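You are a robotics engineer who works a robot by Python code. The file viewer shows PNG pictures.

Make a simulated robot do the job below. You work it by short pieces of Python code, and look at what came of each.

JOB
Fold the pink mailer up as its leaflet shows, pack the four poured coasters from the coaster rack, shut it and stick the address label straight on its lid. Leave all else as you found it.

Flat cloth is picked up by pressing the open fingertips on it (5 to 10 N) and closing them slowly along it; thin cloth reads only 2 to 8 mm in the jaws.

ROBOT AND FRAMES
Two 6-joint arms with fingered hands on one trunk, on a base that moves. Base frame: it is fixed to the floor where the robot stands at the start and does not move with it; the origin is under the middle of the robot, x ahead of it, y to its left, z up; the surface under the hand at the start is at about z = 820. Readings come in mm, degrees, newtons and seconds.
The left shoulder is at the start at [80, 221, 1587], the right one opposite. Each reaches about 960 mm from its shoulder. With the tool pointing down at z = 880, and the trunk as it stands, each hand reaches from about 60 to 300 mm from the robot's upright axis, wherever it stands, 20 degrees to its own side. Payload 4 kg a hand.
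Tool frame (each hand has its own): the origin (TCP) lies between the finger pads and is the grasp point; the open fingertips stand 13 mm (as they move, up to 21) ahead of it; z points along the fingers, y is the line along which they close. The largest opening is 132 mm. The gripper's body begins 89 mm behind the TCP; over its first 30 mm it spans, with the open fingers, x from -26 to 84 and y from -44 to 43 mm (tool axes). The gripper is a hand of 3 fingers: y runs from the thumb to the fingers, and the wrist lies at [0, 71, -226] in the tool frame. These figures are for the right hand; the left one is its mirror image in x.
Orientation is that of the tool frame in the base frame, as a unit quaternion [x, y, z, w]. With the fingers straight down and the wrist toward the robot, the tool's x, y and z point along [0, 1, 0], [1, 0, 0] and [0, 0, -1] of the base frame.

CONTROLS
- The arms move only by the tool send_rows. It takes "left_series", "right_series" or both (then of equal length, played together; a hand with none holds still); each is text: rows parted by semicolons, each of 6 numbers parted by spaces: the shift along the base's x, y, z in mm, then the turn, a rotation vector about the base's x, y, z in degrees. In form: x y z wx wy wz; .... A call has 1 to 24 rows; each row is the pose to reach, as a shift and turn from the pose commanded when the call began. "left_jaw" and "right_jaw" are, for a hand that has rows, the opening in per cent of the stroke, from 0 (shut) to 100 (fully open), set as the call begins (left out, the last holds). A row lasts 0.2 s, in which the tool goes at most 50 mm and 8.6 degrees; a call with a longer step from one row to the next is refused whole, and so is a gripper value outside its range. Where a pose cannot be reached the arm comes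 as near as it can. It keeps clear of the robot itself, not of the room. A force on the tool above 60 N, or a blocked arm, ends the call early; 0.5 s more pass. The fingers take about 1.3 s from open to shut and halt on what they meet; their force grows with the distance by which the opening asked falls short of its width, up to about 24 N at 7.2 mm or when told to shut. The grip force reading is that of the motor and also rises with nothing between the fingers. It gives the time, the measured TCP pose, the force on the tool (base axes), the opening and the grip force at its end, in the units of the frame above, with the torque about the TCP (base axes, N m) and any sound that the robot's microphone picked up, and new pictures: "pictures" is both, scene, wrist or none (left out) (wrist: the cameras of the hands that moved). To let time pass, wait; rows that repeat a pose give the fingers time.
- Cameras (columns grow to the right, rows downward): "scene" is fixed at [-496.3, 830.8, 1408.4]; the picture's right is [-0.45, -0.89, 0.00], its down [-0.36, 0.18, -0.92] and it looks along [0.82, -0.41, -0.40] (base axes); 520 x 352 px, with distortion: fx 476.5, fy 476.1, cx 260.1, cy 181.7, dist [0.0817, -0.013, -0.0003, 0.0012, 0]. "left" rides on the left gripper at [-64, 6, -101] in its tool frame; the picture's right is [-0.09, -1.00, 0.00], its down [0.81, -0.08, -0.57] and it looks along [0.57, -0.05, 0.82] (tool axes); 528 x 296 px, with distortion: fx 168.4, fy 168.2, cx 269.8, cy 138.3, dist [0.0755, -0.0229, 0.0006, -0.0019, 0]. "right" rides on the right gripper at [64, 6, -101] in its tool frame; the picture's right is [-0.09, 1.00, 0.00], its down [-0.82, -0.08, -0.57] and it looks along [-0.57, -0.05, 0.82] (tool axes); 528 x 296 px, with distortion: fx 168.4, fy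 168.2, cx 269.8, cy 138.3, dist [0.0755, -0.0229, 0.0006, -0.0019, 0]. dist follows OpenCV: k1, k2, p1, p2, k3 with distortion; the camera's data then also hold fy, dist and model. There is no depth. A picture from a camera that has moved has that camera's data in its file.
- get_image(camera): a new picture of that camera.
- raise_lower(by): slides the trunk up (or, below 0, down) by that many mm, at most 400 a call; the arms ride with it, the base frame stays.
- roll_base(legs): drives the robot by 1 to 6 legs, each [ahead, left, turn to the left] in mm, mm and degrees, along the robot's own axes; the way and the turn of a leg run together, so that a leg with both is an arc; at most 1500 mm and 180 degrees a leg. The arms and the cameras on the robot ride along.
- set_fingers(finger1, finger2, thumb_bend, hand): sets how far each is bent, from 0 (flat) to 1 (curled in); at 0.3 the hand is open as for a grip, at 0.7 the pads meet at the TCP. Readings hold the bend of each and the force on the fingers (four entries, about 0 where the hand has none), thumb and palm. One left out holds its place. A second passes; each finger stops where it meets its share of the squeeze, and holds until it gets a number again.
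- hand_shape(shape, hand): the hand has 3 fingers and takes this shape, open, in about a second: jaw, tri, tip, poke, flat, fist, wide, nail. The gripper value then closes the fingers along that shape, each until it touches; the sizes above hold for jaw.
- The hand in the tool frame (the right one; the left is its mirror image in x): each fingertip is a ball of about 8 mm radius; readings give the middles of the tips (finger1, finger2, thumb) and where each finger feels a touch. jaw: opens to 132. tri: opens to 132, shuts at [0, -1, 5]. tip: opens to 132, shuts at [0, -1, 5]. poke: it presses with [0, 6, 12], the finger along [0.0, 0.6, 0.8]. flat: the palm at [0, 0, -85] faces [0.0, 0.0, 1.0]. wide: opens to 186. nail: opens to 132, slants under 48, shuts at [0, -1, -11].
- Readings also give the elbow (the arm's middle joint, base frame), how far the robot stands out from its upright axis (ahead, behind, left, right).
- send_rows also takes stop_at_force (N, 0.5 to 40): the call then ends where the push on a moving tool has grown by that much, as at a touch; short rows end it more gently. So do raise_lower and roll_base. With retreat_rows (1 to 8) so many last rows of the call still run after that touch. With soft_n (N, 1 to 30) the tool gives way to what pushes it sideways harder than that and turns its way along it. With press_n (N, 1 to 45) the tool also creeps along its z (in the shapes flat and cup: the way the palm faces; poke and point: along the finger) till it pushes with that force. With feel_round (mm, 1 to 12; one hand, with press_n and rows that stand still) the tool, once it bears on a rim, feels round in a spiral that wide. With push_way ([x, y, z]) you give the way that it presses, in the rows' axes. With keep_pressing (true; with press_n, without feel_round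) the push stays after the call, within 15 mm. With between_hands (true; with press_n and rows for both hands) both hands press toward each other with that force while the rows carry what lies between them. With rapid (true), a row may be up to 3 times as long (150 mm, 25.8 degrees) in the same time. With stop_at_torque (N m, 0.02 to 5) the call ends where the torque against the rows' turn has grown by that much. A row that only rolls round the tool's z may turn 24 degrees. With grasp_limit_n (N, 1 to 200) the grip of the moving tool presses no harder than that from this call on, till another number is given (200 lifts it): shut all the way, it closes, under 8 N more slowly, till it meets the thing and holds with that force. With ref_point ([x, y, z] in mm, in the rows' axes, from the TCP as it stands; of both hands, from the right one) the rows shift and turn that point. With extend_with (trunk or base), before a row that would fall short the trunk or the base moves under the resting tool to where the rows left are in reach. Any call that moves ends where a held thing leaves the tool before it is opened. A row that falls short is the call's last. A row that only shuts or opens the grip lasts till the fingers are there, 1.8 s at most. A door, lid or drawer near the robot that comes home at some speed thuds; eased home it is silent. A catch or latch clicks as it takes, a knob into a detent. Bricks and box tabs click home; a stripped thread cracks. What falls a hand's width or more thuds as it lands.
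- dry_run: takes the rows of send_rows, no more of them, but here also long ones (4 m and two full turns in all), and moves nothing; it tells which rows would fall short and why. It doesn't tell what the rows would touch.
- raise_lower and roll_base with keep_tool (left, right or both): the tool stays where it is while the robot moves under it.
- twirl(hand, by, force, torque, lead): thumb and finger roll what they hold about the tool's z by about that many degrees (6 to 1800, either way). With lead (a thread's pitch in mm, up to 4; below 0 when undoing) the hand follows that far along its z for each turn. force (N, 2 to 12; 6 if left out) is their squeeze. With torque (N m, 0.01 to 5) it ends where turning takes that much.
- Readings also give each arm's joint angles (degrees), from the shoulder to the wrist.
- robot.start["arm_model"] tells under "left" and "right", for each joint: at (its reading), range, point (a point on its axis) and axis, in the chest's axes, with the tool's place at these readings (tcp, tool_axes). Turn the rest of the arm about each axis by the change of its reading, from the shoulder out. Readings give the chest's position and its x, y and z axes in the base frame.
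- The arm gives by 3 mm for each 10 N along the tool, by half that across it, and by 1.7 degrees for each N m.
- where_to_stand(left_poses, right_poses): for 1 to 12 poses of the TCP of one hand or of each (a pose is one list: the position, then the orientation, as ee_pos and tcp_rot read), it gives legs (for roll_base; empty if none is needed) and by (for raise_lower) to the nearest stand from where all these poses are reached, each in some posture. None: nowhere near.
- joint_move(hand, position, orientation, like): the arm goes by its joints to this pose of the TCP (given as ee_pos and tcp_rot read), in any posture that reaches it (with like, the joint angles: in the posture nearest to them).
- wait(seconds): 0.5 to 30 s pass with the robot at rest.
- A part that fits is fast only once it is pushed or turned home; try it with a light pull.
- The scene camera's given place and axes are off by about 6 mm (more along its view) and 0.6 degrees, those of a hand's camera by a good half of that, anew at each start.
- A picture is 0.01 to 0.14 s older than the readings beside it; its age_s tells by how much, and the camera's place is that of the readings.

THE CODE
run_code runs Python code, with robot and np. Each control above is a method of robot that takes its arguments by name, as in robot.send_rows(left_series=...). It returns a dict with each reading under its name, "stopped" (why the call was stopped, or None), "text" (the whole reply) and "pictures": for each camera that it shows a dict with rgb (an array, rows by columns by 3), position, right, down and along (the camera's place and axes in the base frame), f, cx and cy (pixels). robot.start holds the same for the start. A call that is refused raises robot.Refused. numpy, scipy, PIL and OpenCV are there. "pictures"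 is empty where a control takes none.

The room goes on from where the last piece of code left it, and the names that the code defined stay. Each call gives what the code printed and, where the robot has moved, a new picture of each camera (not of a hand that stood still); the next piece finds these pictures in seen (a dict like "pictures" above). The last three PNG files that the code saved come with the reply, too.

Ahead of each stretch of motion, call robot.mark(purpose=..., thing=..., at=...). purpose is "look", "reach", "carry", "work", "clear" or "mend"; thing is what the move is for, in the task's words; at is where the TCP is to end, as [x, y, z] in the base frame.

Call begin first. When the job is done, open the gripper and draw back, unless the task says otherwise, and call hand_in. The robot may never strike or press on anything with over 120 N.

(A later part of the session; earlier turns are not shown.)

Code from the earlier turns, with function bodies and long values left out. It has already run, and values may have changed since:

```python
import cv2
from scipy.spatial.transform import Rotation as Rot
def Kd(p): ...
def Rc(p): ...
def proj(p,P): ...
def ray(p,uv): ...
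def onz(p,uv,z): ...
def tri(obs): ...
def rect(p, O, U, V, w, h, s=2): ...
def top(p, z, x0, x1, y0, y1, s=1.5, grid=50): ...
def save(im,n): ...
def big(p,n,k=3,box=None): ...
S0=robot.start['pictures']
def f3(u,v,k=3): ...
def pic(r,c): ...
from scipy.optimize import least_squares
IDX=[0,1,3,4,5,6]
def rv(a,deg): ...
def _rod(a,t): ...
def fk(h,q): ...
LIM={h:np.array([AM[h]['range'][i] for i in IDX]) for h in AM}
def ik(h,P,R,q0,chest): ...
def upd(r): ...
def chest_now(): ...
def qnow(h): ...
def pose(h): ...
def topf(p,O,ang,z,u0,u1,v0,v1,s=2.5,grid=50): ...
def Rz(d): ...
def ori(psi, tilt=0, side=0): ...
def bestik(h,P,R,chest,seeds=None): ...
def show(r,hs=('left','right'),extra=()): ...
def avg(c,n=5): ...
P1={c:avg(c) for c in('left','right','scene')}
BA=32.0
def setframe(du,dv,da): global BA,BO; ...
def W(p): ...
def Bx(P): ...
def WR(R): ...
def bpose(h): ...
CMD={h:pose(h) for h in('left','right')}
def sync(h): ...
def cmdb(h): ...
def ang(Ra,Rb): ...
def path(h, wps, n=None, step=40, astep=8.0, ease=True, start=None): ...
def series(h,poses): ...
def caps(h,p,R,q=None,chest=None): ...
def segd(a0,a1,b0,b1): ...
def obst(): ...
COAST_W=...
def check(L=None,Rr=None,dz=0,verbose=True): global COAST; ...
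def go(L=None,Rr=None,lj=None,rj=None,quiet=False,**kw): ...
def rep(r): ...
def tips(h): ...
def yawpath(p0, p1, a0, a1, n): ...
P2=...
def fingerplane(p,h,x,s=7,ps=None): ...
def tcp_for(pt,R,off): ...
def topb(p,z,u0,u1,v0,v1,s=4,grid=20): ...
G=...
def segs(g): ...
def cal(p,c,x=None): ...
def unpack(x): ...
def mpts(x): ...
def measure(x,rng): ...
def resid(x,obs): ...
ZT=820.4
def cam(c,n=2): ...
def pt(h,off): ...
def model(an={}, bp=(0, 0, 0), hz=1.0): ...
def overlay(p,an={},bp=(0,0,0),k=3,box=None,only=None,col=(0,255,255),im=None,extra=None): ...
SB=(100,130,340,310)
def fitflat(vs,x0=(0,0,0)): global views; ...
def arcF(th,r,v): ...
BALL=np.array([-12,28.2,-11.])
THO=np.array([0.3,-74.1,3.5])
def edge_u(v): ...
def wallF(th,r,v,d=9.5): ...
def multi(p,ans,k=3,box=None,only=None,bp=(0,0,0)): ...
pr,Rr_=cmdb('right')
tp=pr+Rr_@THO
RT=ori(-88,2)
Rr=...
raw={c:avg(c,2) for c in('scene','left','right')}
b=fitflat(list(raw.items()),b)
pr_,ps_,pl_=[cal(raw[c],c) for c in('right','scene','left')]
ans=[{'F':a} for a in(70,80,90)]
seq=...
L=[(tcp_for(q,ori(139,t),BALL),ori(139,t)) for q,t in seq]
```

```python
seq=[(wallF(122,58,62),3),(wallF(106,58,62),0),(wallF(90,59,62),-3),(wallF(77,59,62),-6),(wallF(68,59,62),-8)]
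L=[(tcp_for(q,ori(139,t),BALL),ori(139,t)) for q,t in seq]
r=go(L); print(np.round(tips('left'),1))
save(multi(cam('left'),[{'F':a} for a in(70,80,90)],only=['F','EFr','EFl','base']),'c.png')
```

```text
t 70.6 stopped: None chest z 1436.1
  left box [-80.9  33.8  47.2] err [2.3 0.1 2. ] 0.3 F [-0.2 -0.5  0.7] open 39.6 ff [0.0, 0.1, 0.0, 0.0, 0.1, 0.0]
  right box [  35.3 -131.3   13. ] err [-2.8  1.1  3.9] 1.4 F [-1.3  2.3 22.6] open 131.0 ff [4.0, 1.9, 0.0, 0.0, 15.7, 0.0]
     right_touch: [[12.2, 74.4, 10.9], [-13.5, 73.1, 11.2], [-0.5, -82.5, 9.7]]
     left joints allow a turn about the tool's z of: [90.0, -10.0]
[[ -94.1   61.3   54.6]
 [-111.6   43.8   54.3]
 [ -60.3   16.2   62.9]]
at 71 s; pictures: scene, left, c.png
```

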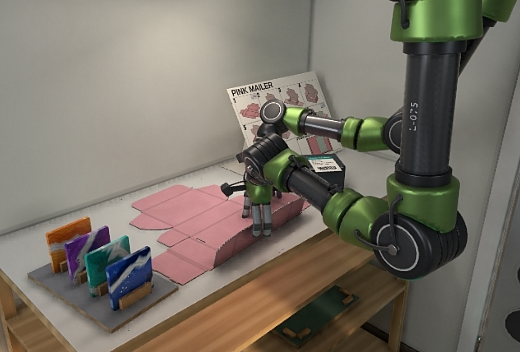

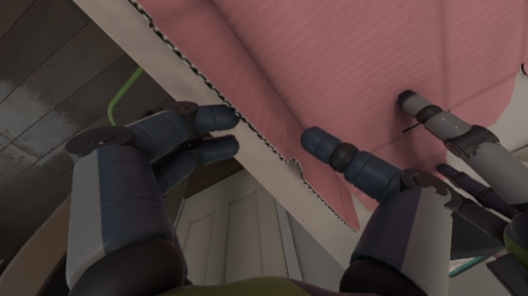

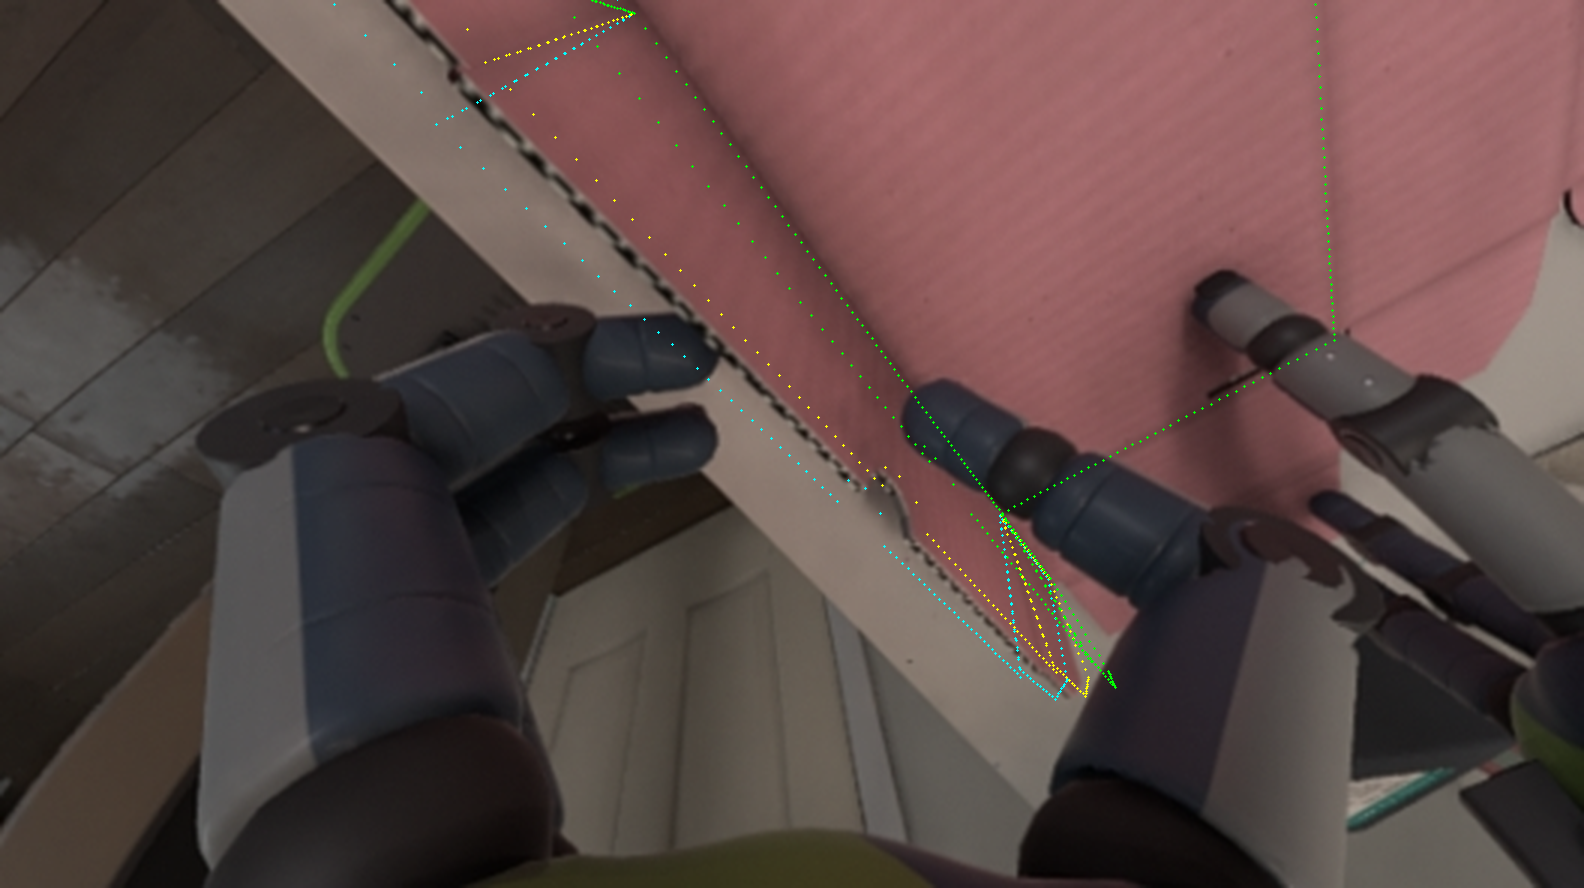

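```python
AN={'F':76}
ch=chest_now(); print('chest',np.round(Bx(ch[0])),BA)
def marg(h,p,R,dz=0,seed=None):
    b=bestik(h,W(p),WR(R),(ch[0]+[0,0,dz],ch[1]),seeds=None if seed is None else [seed])
    return None if b is None else (int(b[1]),np.round(b[0]).astype(int).tolist())
for a in [(0,14,0),(0,30,0),(0,14,30),(0,25,40),(-180,-14,-20),(-180,-14,-40),(-180,-25,-40),(-180,-14,-55),(-165,-14,-30)]:
    print(a,[marg('right',(-78,-55,z),ori(*a)) for z in(45,120)])
O=obst(); print('leaflet corners',np.round(O['leaflet'][[0,19,480]]),'disp',np.round(O['disp'][[1,19,141,159]]))
print('coasters',np.round([Bx(c) for c in COAST_W])[[2,23,26,47,50,71,74,95]])
print('edge',edge_u(-100),edge_u(100))
```

```text
chest [-511.  -60.  616.] 24.20970734368393
(0, 14, 0) [(-8, [-28, 6, 96, 16, -123, 38]), (-20, [-28, 8, 106, 19, -135, 43])]
(0, 30, 0) [(4, [-33, -2, 104, 7, -110, 39]), (-7, [-33, 0, 115, 7, -123, 41])]
(0, 14, 30) [(-1, [-13, 0, 98, 34, -116, 13]), (-11, [-13, 1, 109, 38, -126, 21])]
(0, 25, 40) [(8, [-9, -6, 101, 35, -107, -3]), (-1, [-9, -5, 112, 38, -117, 6])]
(-180, -14, -20) [(35, [-29, -18, 112, -20, -39, -133]), (23, [-29, -17, 124, -16, -52, -139])]
(-180, -14, -40) [(0, [-14, -20, 107, 32, -26, -172]), (10, [-14, -21, 120, 23, -37, -161])]
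(-180, -25, -40) [(10, [-17, -23, 105, 54, -12, 161]), (0, [-17, -25, 119, 28, -22, -172])]
(-180, -14, -55) [(19, [-5, -19, 99, 76, -32, 153]), (0, [-5, -21, 113, 59, -37, 173])]
(-165, -14, -30) [(-1, [-14, -17, 108, 34, -38, 174]), (-4, [-14, -16, 120, 27, -49, -177])]
leaflet corners [[ 142. -249.    6.]
 [ 296. -272.  268.]
 [  83. -653.    6.]] disp [[  81. -364.   82.]
 [ -28. -266.   82.]
 [  -0. -446.   82.]
 [-110. -348.   82.]]
coasters [[-26. 294. 110.]
 [-27. 398. 110.]
 [ 41. 294. 110.]
 [ 40. 399. 110.]
 [110. 295. 110.]
 [109. 400. 110.]
 [177. 296. 110.]
 [176. 400. 110.]]
edge -159.63501957269256 -139.46184935534802
at 71 s; pictures: none, as the robot has not moved
```

```python
def toolcam(c):
    # nominal camera in tool frame from the start data
    p=S0[c]; P=np.array(robot.start[c+'_ee_pos']); R=Rot.from_quat(robot.start[c+'_tcp_rot']).as_matrix()
    q=dict(p); q['position']=(p['position']-P)@R; q['right'],q['down'],q['along']=Rc(p)@R
    return cal(q,c)
TC={c:toolcam(c) for c in('left','right')}
def onx(c,uv,x):
    v=ray(TC[c],[f3(*uv)])[0]; o=TC[c]['position']; return np.round(o+v*(x-o[0])/v[0],1)
print(TC['left']['position'],TC['right']['position'])
for nm,c,t in[('nail f1','left',[-12,28.2,-11]),('nail f2','left',[12.6,28.5,-11]),('nail th','left',[-.3,-28.9,-11.9]),('open f1','right',[11.6,74,5.2]),('open th','right',[.3,-74.1,3.5]),('shut f1','right',[12.1,3,4.2])]:
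    print(nm,np.round((proj(TC[c],np.array(t,float))+.5)*3))
for x in(20,22,24):
    print(x,'nail PIP',onx('left',(305,420),-x),'DIP',onx('left',(545,322),-x),'thumb MCP',onx('left',(1290,555),-x+12))
    print(x,'shut PIP',onx('right',(1040,422),x),'DIP',onx('right',(898,341),x),'thumb',onx('right',(575,497),x-12))
    print(x,'open PIP',onx('right',(1258,448),x),'DIP',onx('right',(1190,332),x),'thumb',onx('right',(400,555),x-12))
print('thumb IP nail',onx('left',(1030,470),0),'shut',onx('right',(745,435),0),'open',onx('right',(482,445),0))
```

```text
[ -60.44068205    5.4703329  -102.19958101] [ 65.10154688   7.25686941 -99.17059471]
nail f1 [674. 343.]
nail f2 [679. 440.]
nail th [942. 416.]
open f1 [1137.  320.]
open th [497. 416.]
shut f1 [812. 347.]
20 nail PIP [-20.   59.3 -52.9] DIP [-20.   45.8 -23.1] thumb MCP [ -8.  -68.2 -52. ]
20 shut PIP [ 20.   36.2 -40.1] DIP [ 20.   20.3 -11.6] thumb [  8.  -37.3 -36.2]
20 open PIP [ 20.   59.  -48.3] DIP [ 20.   69.1 -17.5] thumb [  8.  -59.5 -46.1]
22 nail PIP [-22.   56.6 -55.3] DIP [-22.   43.8 -27. ] thumb MCP [-10.  -65.4 -53.9]
22 shut PIP [ 22.   34.9 -42.7] DIP [ 22.   19.7 -15.5] thumb [ 10.  -35.7 -38.4]
22 open PIP [ 22.   56.7 -50.6] DIP [ 22.   66.3 -21.1] thumb [ 10.  -57.2 -48. ]
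24 nail PIP [-24.   53.9 -57.8] DIP [-24.   41.8 -30.9] thumb MCP [-12.  -62.6 -55.8]
24 shut PIP [ 24.   33.6 -45.4] DIP [ 24.   19.1 -19.4] thumb [ 12.  -34.2 -40.6]
24 open PIP [ 24.   54.4 -52.8] DIP [ 24.   63.6 -24.7] thumb [ 12.  -54.9 -49.8]
thumb IP nail [  0.  -42.7 -27.8] shut [  0.  -12.6 -11.3] open [  0.  -71.6  -8. ]
at 71 s; pictures: none, as the robot has not moved
```

```python
def chain(shape,op):
    # (y,z) of base, middle joint, last joint, tip for finger side and thumb side
    if shape=='nail':
        yt=op/2+8.4; d=yt-28.3
        F=[(30,-95),(58+d*.85,-52-d*.35),(46+d,-23),(yt,-11)]; T=[(-30,-95),(-65-d*.7,-53-d*.4),(-43-d,-27),(-yt-.6,-12)]
    else:
        yt=op/2+8; t=np.clip((yt-3)/71,0,1.5); bul=4*t*(1-t) if t<1 else 0
        ip=lambda a,b: (a[0]+(b[0]-a[0])*t,a[1]+(b[1]-a[1])*t)
        F=[(30,-95),tuple(np.add(ip((35,-43),(57,-50)),(6*bul,0))),tuple(np.add(ip((19,-14),(66,-19)),(2*bul,0))),(yt,5)]
        T=[(-30,-95),tuple(np.add(ip((-36,-39),(-57,-48)),(-6*bul,0))),tuple(np.add(ip((-13,-12),(-69,-14)),(-2*bul,0))),(-yt,4)]
    return F,T
def spheres(h,shape,op,opT=None,F=None,T=None):
    sg=1 if h=='right' else -1
    F0,_=chain(shape,op); _,T0=chain(shape,op if opT is None else opT); F=F or F0; T=T or T0
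    S=[];N=[]
    for nm,x,C in(('f1',12*sg,F),('f2',-12*sg,F),('th',0,T)):
        for k,(a,b,rad,n) in enumerate(zip(C,C[1:],(11.5,10,8.5),(6,4,3))):
            for i in range(1,n+1):
                t=i/n; tip=(k==2 and i==n)
                S.append([x,a[0]+(b[0]-a[0])*t,a[1]+(b[1]-a[1])*t,8 if tip else rad]); N.append(nm+('tip' if tip else str(k+1)))
    for c in[(0,-20,-108,27),(0,20,-108,27),(0,0,-118,33),(0,8,-140,35)]: S.append(c);N.append('palm')
    for c in[(68*sg,6,-108,18),(48*sg,6,-118,11)]: S.append(c);N.append('cam')
    for c in[(0,22,-168,36),(0,42,-192,40),(0,71,-226,56)]: S.append(c);N.append('wrist')
    return np.array(S,float),np.array(N)
def polydist(P,poly):
    o=poly[0]; n=np.cross(poly-o,np.roll(poly,-1,0)-o).sum(0); n/=np.linalg.norm(n)
    a=poly; b=np.roll(poly,-1,0); e=b-a
    w=P[:,None]-a[None]; t=np.clip((w*e).sum(2)/(e*e).sum(1),0,1)
    de=np.linalg.norm(w-t[...,None]*e,axis=2).min(1)
    hgt=(P-o)@n; Q=P-hgt[:,None]*n
    u=a[None]-Q[:,None]; v=b[None]-Q[:,None]
    wn=np.arctan2(np.cross(u,v)@n,(u*v).sum(2)).sum(1)
    return np.where(np.abs(wn)>3,np.abs(hgt),de)
def wsph(S,p,R): return p+S[:,:3]@R.T
def clear(SN,p,R,M,thr=8):
    S,N=SN; C=wsph(S,p,R); out={}
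    for k,poly in M.items():
        d=polydist(C,poly)-S[:,3]-1.4
        for nm in set(N[d<thr]): out[(str(nm),k)]=round(float(d[N==nm].min()),1)
    d=C[:,2]-S[:,3]
    for nm in set(N[d<thr]): out[(str(nm),'table')]=round(float(d[N==nm].min()),1)
    return out
def obsclear(SN,p,R,O):
    S,N=SN; C=wsph(S,p,R)
    return {o:(np.linalg.norm(C[:,None]-pc[None],axis=2).min(1)-S[:,3]) for o,pc in O.items()}
def handsd(SA,pa,SB_,pb):
    A_=wsph(SA[0],*pa);B_=wsph(SB_[0],*pb); d=np.linalg.norm(A_[:,None]-B_[None],axis=2)-SA[0][:,3][:,None]-SB_[0][:,3][None]
    i,j=np.unravel_index(d.argmin(),d.shape); return round(float(d.min()),1),str(SA[1][i]),str(SB_[1][j])
def draw(M,hands,name='a.png',s=1.3):
    O=obst(); ims=[]
    for (i,si,j,lo,hi) in[(1,-1,0,-280,340),(1,-1,2,-40,330),(0,1,2,-40,330)]:
        wd=800 if i==1 else 620; im=np.full((int((hi-lo)*s),int(wd*s),3),255,np.uint8)
        f=lambda q:(int((si*q[i]+(400 if i==1 else 280))*s),int((hi-q[j])*s))
        for pc in O.values():
            for q in pc: cv2.circle(im,f(q),1,(150,150,150),-1)
        for poly in M.values(): cv2.polylines(im,[np.array([f(q) for q in poly])],True,(220,60,120),1,cv2.LINE_AA)
        for (SN,p,R),col in zip(hands,[(0,0,220),(0,150,0),(200,120,0),(0,170,170),(120,0,160)]*3):
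            for c,rad in zip(wsph(SN[0],p,R),SN[0][:,3]): cv2.circle(im,f(c),int(rad*s),col,1,cv2.LINE_AA)
        if j==2: cv2.line(im,(0,int(hi*s)),(im.shape[1],int(hi*s)),(0,0,0),1)
        ims.append(im)
    Wd=ims[1].shape[1]+ims[2].shape[1]; out=np.full((ims[0].shape[0]+ims[1].shape[0],Wd,3),255,np.uint8)
    out[:ims[0].shape[0],:ims[0].shape[1]]=ims[0]; out[ims[0].shape[0]:]=np.hstack(ims[1:]); save(out,name)
def getO():
    global COAST
    COAST=[Bx(c) for c in COAST_W]; return obst()
for dz in(0,-100):
  for a in [(-180,-14,-50),(-180,-25,-50),(-180,-30,-60),(-180,-14,-65),(-180,-30,-35),(0,35,40)]:
    print(dz,a,[marg('right',(-78,-65,z),ori(*a),dz) for z in(45,130)])
for dz in(-50,-100,-150):
    print(dz,[marg('left',(195,110,25),ori(ps,-35),dz) for ps in(100,120)],marg('left',(60,108,115),ori(55,-15,25),dz),marg('left',(-30,108,70),ori(60,25,20),dz))
```

```text
0 (-180, -14, -50) [(12, [-5, -20, 102, 65, -31, 160]), (-7, [-5, -22, 118, 48, -38, -180])]
0 (-180, -25, -50) [(43, [-6, -22, 100, 91, -26, 128]), (14, [-6, -25, 116, 65, -29, 157])]
0 (-180, -30, -60) [(46, [0, -19, 91, 111, -41, 111]), (38, [0, -23, 109, 95, -38, 132])]
0 (-180, -14, -65) [(31, [2, -16, 91, 93, -43, 141]), (10, [2, -20, 108, 78, -44, 161])]
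0 (-180, -30, -35) [(2, [-20, -25, 106, 40, -5, 170]), (11, [-20, -27, 122, 11, -18, -160])]
0 (0, 35, 40) [(16, [-9, -11, 105, 32, -98, -9]), (4, [-9, -10, 118, 34, -110, -1])]
-100 (-180, -14, -50) [(-4, [-5, -21, 120, 46, -40, -177]), (9, [-5, -19, 133, 36, -51, -163])]
-100 (-180, -25, -50) [(10, [-6, -25, 119, 62, -30, 162]), (-5, [-6, -24, 132, 44, -39, -177])]
-100 (-180, -30, -60) [(35, [0, -24, 111, 92, -38, 136]), (13, [0, -24, 126, 74, -39, 159])]
-100 (-180, -14, -65) [(7, [2, -20, 111, 75, -44, 164]), (-5, [2, -19, 125, 63, -49, -177])]
-100 (-180, -30, -35) [(12, [-20, -27, 124, 10, -20, -159]), (9, [-20, -25, 137, 6, -35, -155])]
-100 (0, 35, 40) [(2, [-9, -10, 120, 34, -112, 0]), (-9, [-9, -4, 130, 39, -125, 11])]
-50 [None, (44, [7, 32, 47, 78, -69, 84])] (-15, [-5, 53, 29, 39, -130, 75]) (-11, [-18, 18, 90, 14, -127, 91])
-100 [(22, [8, 49, 25, 75, -88, 74]), (43, [7, 30, 59, 74, -72, 94])] (-23, [-5, 51, 43, 47, -138, 85]) (-19, [-18, 20, 96, 16, -134, 94])
-150 [(23, [8, 44, 44, 75, -91, 87]), (40, [7, 30, 68, 72, -74, 103])] (-28, [-5, 51, 51, 54, -144, 95]) (-26, [-18, 23, 100, 18, -141, 97])
at 71 s; pictures: none, as the robot has not moved
```

```python
from scipy.optimize import minimize
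def solve(h,SN,place,R0_,M,q0,dz=0,free=(),cl=6,other=None,wrot=1.0,xtra=None,x0=(),O=None,jm=10,pref=None):
    # place(R,x)->TCP position ; free: (link,panel) pairs allowed to touch
    S,N=SN; c=chest_now(); c=(c[0]+[0,0,dz],c[1]); O=O or getO(); PC=np.vstack(list(O.values()))
    masks={k:np.array([not any(n.startswith(a) and k==b for a,b in free) for n in N]) for k in M}
    def res(x):
        R=Rot.from_rotvec(np.radians(x[:3])).as_matrix()@R0_; p=place(R,x[3:]); C=wsph(S,p,R); r=[x[:3]*0.05*wrot]
        for k,poly in M.items():
            d=polydist(C,poly)-S[:,3]-1.4; r.append(np.maximum(0,cl-d)*masks[k]*0.7)
        r.append(np.maximum(0,3-(C[:,2]-S[:,3])))
        r.append(np.maximum(0,18-(np.linalg.norm(C[:,None]-PC[None],axis=2).min(1)-S[:,3]))*0.5)
        if other is not None:
            B_=wsph(other[0][0],other[1],other[2]); d=(np.linalg.norm(C[:,None]-B_[None],axis=2)-other[0][0][:,3][None]).min(1)-S[:,3]; r.append(np.maximum(0,25-d)*0.4)
        q,e,m=ik(h,W(p),WR(R),q0,c); mm=np.minimum(q-LIM[h][:,0],LIM[h][:,1]-q)
        r+= [np.maximum(0,jm+np.array([0,0,15,0,0,0])-mm)*0.6,[e*0.5,max(0,20-abs(q[4]))*0.2]]
        if xtra: r.append(xtra(p,R,x[3:]))
        if pref is not None: r.append(np.degrees(Rot.from_matrix(R@pref[0].T).as_rotvec())*pref[1])
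        return np.concatenate([np.ravel(a) for a in r])
    s=least_squares(res,np.r_[0,0,0,x0]+1e-3,diff_step=None,x_scale=5,max_nfev=30,jac=lambda x:np.array([(res(x+d)-res(x-d))/0.4 for d in np.eye(len(x))*0.2]).T)
    R=Rot.from_rotvec(np.radians(s.x[:3])).as_matrix()@R0_; p=place(R,s.x[3:]); q,e,m=ik(h,W(p),WR(R),q0,c)
    return p,R,q,s.x[3:],s.cost,m
def angs(R):
    y=R[:,1]; ps=np.degrees(np.arctan2(y[1],y[0])); t=np.degrees(np.arcsin(y[2])); Rr=ori(ps,t).T@R
    return np.round([ps,t,np.degrees(np.arctan2(Rr[0,2],Rr[2,2]))]).astype(int).tolist()
SNL=spheres('left','nail',46)
TIPS=lambda SN:{n[:2]:SN[0][SN[1]==n][0,:3] for n in('f1tip','f2tip','thtip')}
def lidplan(ths,R,q,dz,r=122,v=130):
    out=[]; tp=TIPS(SNL); O=getO()
    for th in ths:
        t=np.radians(th); e=np.array([np.cos(t),0,np.sin(t)]); n=np.array([-np.sin(t),0,np.cos(t)]); Hh=np.array([G['b'],0,1])
        M={k:v_ for k,v_ in model({'F':76,'B':th}).items() if k in('Wl','L','T','EBl','B','EFl','F')}
        def place(R,x):
            a,b=R@tp['f1'],R@tp['f2']; w=1/(1+np.exp(-((a-b)@n)/3)); c=a*w+b*(1-w)
            p=Hh+e*r+[0,v,0]-c; return p-n*(max((p+a-Hh)@n,(p+b-Hh)@n)+9.5)
        xt=lambda p,R,x:[max(0,14-(p+R@tp['th']-Hh)@n)]
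        p,R,q,_,c,m=solve('left',SNL,place,R,M,q,dz,free=[('f1tip','Wl'),('f2tip','Wl'),('f13','Wl'),('f23','Wl')],xtra=xt,O=O,cl=5)
        out.append((p,R)); print(th,np.round(p),angs(R),np.round(q).astype(int),round(c,1),round(m),clear(SNL,p,R,M,4))
    return out
LP=lidplan([14,22,30,40,50,60,70,80,90,100,110,120,130,140],ori(112,-35),[7,30,59,74,-72,94],-70)
```

```text
14 [208. 104.  30.] [112, -37, 2] [  8  45  27  80 -78  76] 48.7 25 {('f2tip', 'Wl'): 0.1, ('f23', 'Wl'): -0.9, ('f22', 'Wl'): -4.3, ('f12', 'Wl'): 1.4}
22 [202. 103.  50.] [105, -42, -1] [  9  46  26  84 -84  72] 34.6 24 {('f2tip', 'Wl'): 0.1, ('f23', 'Wl'): -0.2, ('f22', 'Wl'): -3.3}
30 [185. 101.  70.] [79, -44, -21] [ 10  46  26  83 -97  56] 16.3 18 {('f2tip', 'Wl'): 0.1, ('f23', 'Wl'): 0.7, ('f22', 'Wl'): -0.7}
40 [167. 101.  91.] [61, -44, -35] [  11   46   27   84 -107   48] 3.3 8 {('f2tip', 'Wl'): 0.1, ('f23', 'Wl'): 1.6, ('f22', 'Wl'): 2.3}
50 [160. 103. 110.] [72, -53, -24] [  12   46   27   91 -107   60] 1.8 8 {('f2tip', 'Wl'): 0.1, ('f23', 'Wl'): 1.6, ('f22', 'Wl'): 3.1}
60 [141. 104. 125.] [63, -51, -37] [  13   34   49   95 -107   63] 2.2 8 {('f2tip', 'Wl'): 0.1, ('f23', 'Wl'): 1.5, ('f22', 'Wl'): 2.8}
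70 [121. 106. 138.] [57, -53, -47] [  14   29   57  101 -107   63] 2.8 8 {('f2tip', 'Wl'): 0.1, ('f23', 'Wl'): 1.3, ('f22', 'Wl'): 2.8}
80 [ 97. 105. 145.] [51, -46, -55] [  15   23   68  100 -108   59] 5.3 7 {('f2tip', 'Wl'): 0.1, ('f23', 'Wl'): 1.1, ('f22', 'Wl'): 2.1}
90 [ 72. 105. 147.] [45, -38, -66] [  16   16   76  100 -109   50] 8.4 6 {('f2tip', 'Wl'): 0.1, ('f23', 'Wl'): 1.0, ('f22', 'Wl'): 1.4}
100 [ 46.  97. 133.] [48, -10, -59] [  13    8   97   78 -110   40] 9.9 5 {('f2tip', 'Wl'): 0.1, ('f23', 'Wl'): 1.4, ('f22', 'Wl'): 1.6}
110 [ 26.  96. 122.] [50, 0, -54] [  11    3  106   67 -108   39] 4.1 7 {('f2tip', 'Wl'): 0.1, ('f23', 'Wl'): 1.6, ('f22', 'Wl'): 3.1}
120 [  4.  96. 111.] [48, 9, -61] [  13   -3  109   65 -106   23] 0.5 9 {('f23', 'Wl'): 2.0, ('f2tip', 'Wl'): 0.1}
130 [-14.  96. 101.] [48, 9, -63] [  14   -6  110   66 -105   20] 0.0 10 {('f23', 'Wl'): 2.1, ('f2tip', 'Wl'): 0.1}
140 [-30.  96.  87.] [48, 9, -63] [  15   -9  110   65 -105   17] 0.0 10 {('f23', 'Wl'): 2.4, ('f2tip', 'Wl'): 0.1}
at 71 s; pictures: none, as the robot has not moved
```

```python
cs_=cal(P1['scene'],'scene'); cr=cal(P2['right'],'right'); cl_=cal(P1['left'],'left')
s8=lambda u,v: f3(u,v,8)+[15,200]
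obsv={'orange L':[(cs_,s8(255,268)),(cl_,f3(913,555))],
'purple L':[(cs_,s8(404,348)),(cr,f3(115,85)),(cl_,f3(1019,606))],'purple R':[(cs_,s8(735,205)),(cr,f3(212,76))],
'teal L':[(cs_,s8(564,440)),(cr,f3(198,203))],'teal R':[(cs_,s8(898,285)),(cr,f3(295,211))],
'blue L':[(cs_,s8(735,540)),(cr,f3(271,302)),(cl_,f3(1305,749))],'blue R':[(cs_,s8(1068,370)),(cr,f3(355,312)),(cl_,f3(1466,652))],
'blue Rb':[(cr,f3(476,268)),(cl_,f3(1375,508))],'plate':[(cs_,s8(1305,692)),(cr,f3(530,308)),(cl_,f3(1535,487))]}
CT={}
for k,o in obsv.items():
    X,e=tri(o); CT[k]=X; print(k,np.round(X,1),np.round(Bx(X),1),e)
print('orange R',Bx(onz(cs_,[s8(592,135)],CT['purple R'][2])[0]))
print('bottoms L',[np.round(Bx(onz(cs_,[s8(*q)],ZT+8)[0]),1) for q in[(315,588),(462,685),(625,780),(793,885)]])
```

```text
orange L [441.9 830.3 923.3] [169.4 392.5 102.9] [array([0.4, 0.2]), array([-0.4,  0.2])]
purple L [385.1 802.1 922.5] [106.1 390.1 102.1] [array([0.8, 0.4]), array([-0.5, -0.3]), array([-0.5,  0.3])]
purple R [423.9 718.9 922.1] [107.3 298.2 101.7] [array([0.2, 0.2]), array([-0.5, -0.2])]
teal L [326.8 775.4 922.1] [ 41.9 389.6 101.7] [array([0.4, 0.3]), array([-0.7, -0.2])]
teal R [364.2 691.2 922.4] [ 41.5 297.5 102. ] [array([ 0., -0.]), array([-0.,  0.])]
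blue L [266.9 746.4 921.7] [-24.6 387.7 101.3] [array([1.6, 0.2]), array([-0.1, -0.1]), array([-2. ,  0.4])]
blue R [305.6 665.1 923.4] [-22.6 297.7 103. ] [array([-0.6, -0.5]), array([1.1, 0.7]), array([-0.9, -0.3])]
blue Rb [302.7 668.4 829.5] [-23.9 301.8   9.1] [array([ 0.1, -0.3]), array([0.5, 0.4])]
plate [285.9 620.2 826.9] [-59.  264.8   6.5] [array([-1.6, -0.3]), array([1. , 1.2]), array([-0.5, -0.8])]
orange R [170.60265045 298.79007613 101.69200199]
bottoms L [array([170. , 393.2,   8. ]), array([102.8, 393.2,   8. ]), array([ 38. , 390.3,   8. ]), array([-26.3, 388.9,   8. ])]
at 71 s; pictures: none, as the robot has not moved
```

```python
COAST_W=[W([u,v,z]) for u in(-24,41,106,170.5) for v in np.linspace(296,392,8) for z in(12,35,60,85,104)]
def sweep(L=None,Rr=None,SL=None,SR=None,M=None,dz=0,thr=8,Ms=None,show=True):
    n=max(len(L or []),len(Rr or [])); O=getO(); c=chest_now(); c=(c[0]+[0,0,dz],c[1]); res={}
    seq={'left':L or [cmdb('left')],'right':Rr or [cmdb('right')]}; q={h:qnow(h) for h in seq}; SN={'left':SL,'right':SR}
    def note(k,v,i):
        if k not in res or v<res[k][0]: res[k]=(round(float(v),1),i)
    for i in range(n):
        cur={}
        for h in seq:
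            p,R=seq[h][min(i,len(seq[h])-1)]; sn=SN[h][min(i,len(SN[h])-1)] if isinstance(SN[h],list) else SN[h]; cur[h]=(sn,(p,R))
            q[h],e,m=ik(h,W(p),WR(R),q[h],c); mm=np.minimum(q[h]-LIM[h][:,0],LIM[h][:,1]-q[h])
            if m<15: note(h[0]+' J%d'%(IDX[mm.argmin()]+1),m,i)
            if e>0.5: note(h[0]+' unreached',-e,i)
            if abs(q[h][4])<12: note(h[0]+' singular',abs(q[h][4]),i)
            if (h=='left' and not L) or (h=='right' and not Rr): continue
            for k,v in clear(sn,p,R,Ms[min(i,len(Ms)-1)] if Ms else M,thr).items(): note(h[0]+' '+k[0]+'-'+k[1],v,i)
            for o,d in obsclear(sn,p,R,O).items():
                if d.min()<30: note(h[0]+' '+str(sn[1][d.argmin()])+'-'+o,d.min(),i)
            el=Bx(c[0]+c[1]@fk(h,q[h])[2][2])
            if el[2]<90 and el[0]>edge_u(el[1])-90: note(h[0]+' elbow low',el[2],i)
        d=handsd(*cur['left'],*cur['right'])
        if d[0]<40: note('hands '+d[1]+'/'+d[2],d[0],i)
    if show: print(n,'rows',res); print('  end q',{h:np.round(q[h]).astype(int).tolist() for h in q})
    return res
def dry(L=None,Rr=None):
    a={}
    n=max(len(L or []),len(Rr or []))
    if L: a['left_series']=series('left',(L+[L[-1]]*n)[:n][:24])
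    if Rr: a['right_series']=series('right',(Rr+[Rr[-1]]*n)[:n][:24])
    t=robot.dry_run(**a)['text']; print('dry:',[l for l in t.split('\n') if 'fingertips' not in l]); return 'short' not in t
sync('left')
RP=ori(-180,-24,-60)
wF=np.array([-np.cos(np.radians(76)),0,np.sin(np.radians(76))])
pinch=np.array([-G['b'],-82,1])+wF*48
p0,R_=cmdb('left')
L=path('left',[(p0+[-8,0,40],R_),((-30,110,130),ori(128,-18)),((120,150,130),ori(115,-32))],n=18)
p1,R1=cmdb('right')
Rr=path('right',[(p1+[0,0,25],R1),((15,-135,95),ori(-100,0,-5)),((-50,-130,140),ori(-150,-12,-40)),(pinch+[-8,-10,60+35],RP)],n=18)
M=model(AN)
sweep(L,Rr,SNL,[spheres('right','jaw',o) for o in(132,110,90,70,50)],M); dry(L,Rr)
SR=spheres('right','jaw',50)
print(clear(SR,pinch,RP,M),clear(spheres('right','jaw',3),pinch,RP,M),{k:round(v.min()) for k,v in obsclear(SR,pinch,RP,getO()).items()})
print([marg('right',pinch+[0,0,z],RP,-60) for z in(0,90)])
draw(M,[(SR,pinch,RP),(SNL,*L[-1])])
```

```text
18 rows {'r J7': (13.7, 12)}
  end q {'left': [13, 21, 75, 71, -84, 99], 'right': [7, -24, 113, 83, -45, 147]}
dry: ['every row is in reach']
{} {('f23', 'F'): 6.1, ('thtip', 'F'): 0.3, ('f13', 'F'): 2.5, ('f2tip', 'F'): 1.3, ('th2', 'F'): 6.0, ('f1tip', 'F'): -2.3, ('th3', 'F'): 2.4} {'leaflet': 212, 'disp': 57, 'coast': 367}
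[(32, [4, -22, 106, 89, -42, 140]), (10, [4, -23, 122, 73, -44, 161])]
at 71 s; pictures: scene, a.png
```

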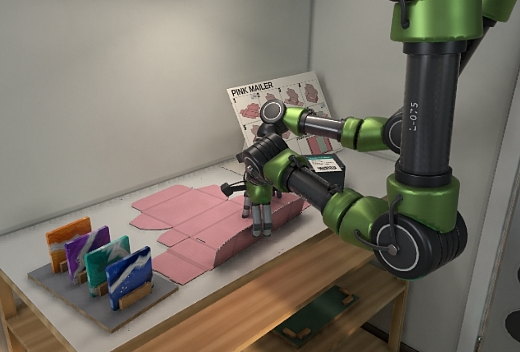

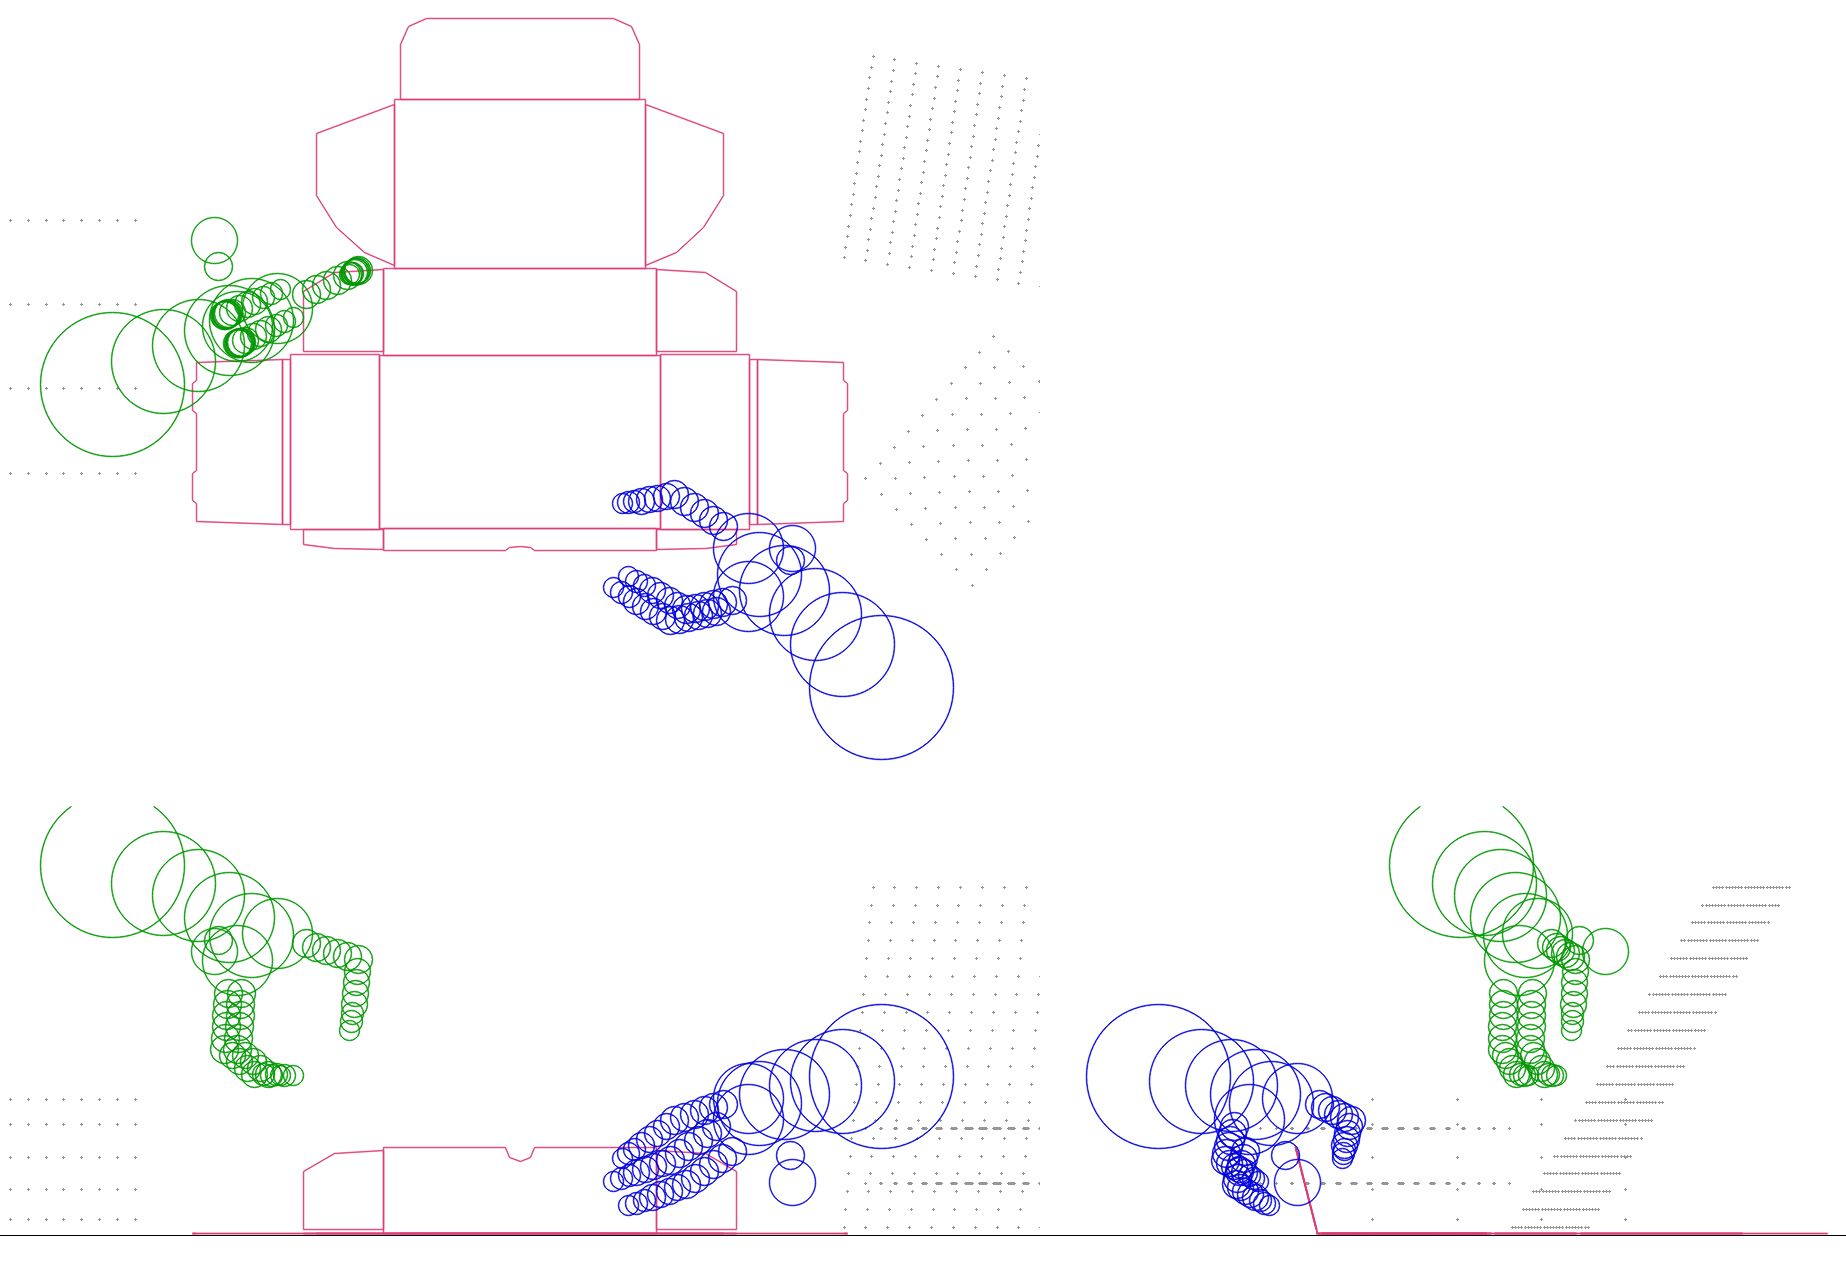

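```python
robot.mark(purpose='reach',thing='front wall and lid of the pink mailer',at=list(W(pinch)))
r=go(L,Rr,lj=35,rj=38)
def trunk(by,**kw):
    r=upd(robot.raise_lower(by=by,**kw))
    for h in CMD:
        if kw.get('keep_tool') not in(h,'both'): CMD[h]=(CMD[h][0]+[0,0,by],CMD[h][1])
    return r
r=trunk(-60); rep(r)
print(r['right_fingertips'],r['left_fingertips'])
raw={c:avg(c,2) for c in('scene','left','right')}
b=fitflat(list(raw.items()))
save(overlay(cal(raw['right'],'right'),AN),'a.png'); save(overlay(cal(raw['left'],'left'),AN),'b.png'); save(overlay(cal(raw['scene'],'scene'),AN,k=6,box=SB),'c.png')
```

```text
t 75.4 stopped: None chest z 1437.3
  left box [123.7 148.6 128.3] err [ 3.7 -1.4 -1.7] 0.3 F [-0.2 -0.5 -0.8] open 45.3 ff [0.1, 0.0, 0.0, 0.0, 0.0, 0.0]
  right box [-89.8 -93.1 137.2] err [-3.5 -1.1 -5.4] 0.6 F [-0.3  0.   0.9] open 49.3 ff [0.0, 0.1, 0.0, 0.1, 0.0, 0.0]
     left joints allow a turn about the tool's z of: [50.0, -60.0]
     right joints allow a turn about the tool's z of: [10.0, -110.0]
t 76.7 stopped: None chest z 1376.1
  left box [123.  147.8  70.4] err [ 3.  -2.2  0.4] 0.3 F [ 0.3 -0.3 -0.2] open 45.3 ff [0.1, 0.0, 0.0, 0.0, 0.1, 0.0]
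  right box [-89.7 -92.4  76.3] err [-3.5 -0.4 -6.3] 0.6 F [-0.1  0.  -0.4] open 49.3 ff [0.1, 0.0, 0.1, 0.1, 0.1, 0.0]
[[12.3, 34.0, 4.7], [-12.0, 32.7, 5.1], [-0.3, -34.4, 4.4]] [[-11.9, 31.4, -10.8], [12.3, 30.9, -10.6], [0.0, -31.8, -11.8]]
fit [0.52 1.73 0.01] 311 0.25
at 77 s; pictures: scene, right, left, a.png, b.png, c.png
```

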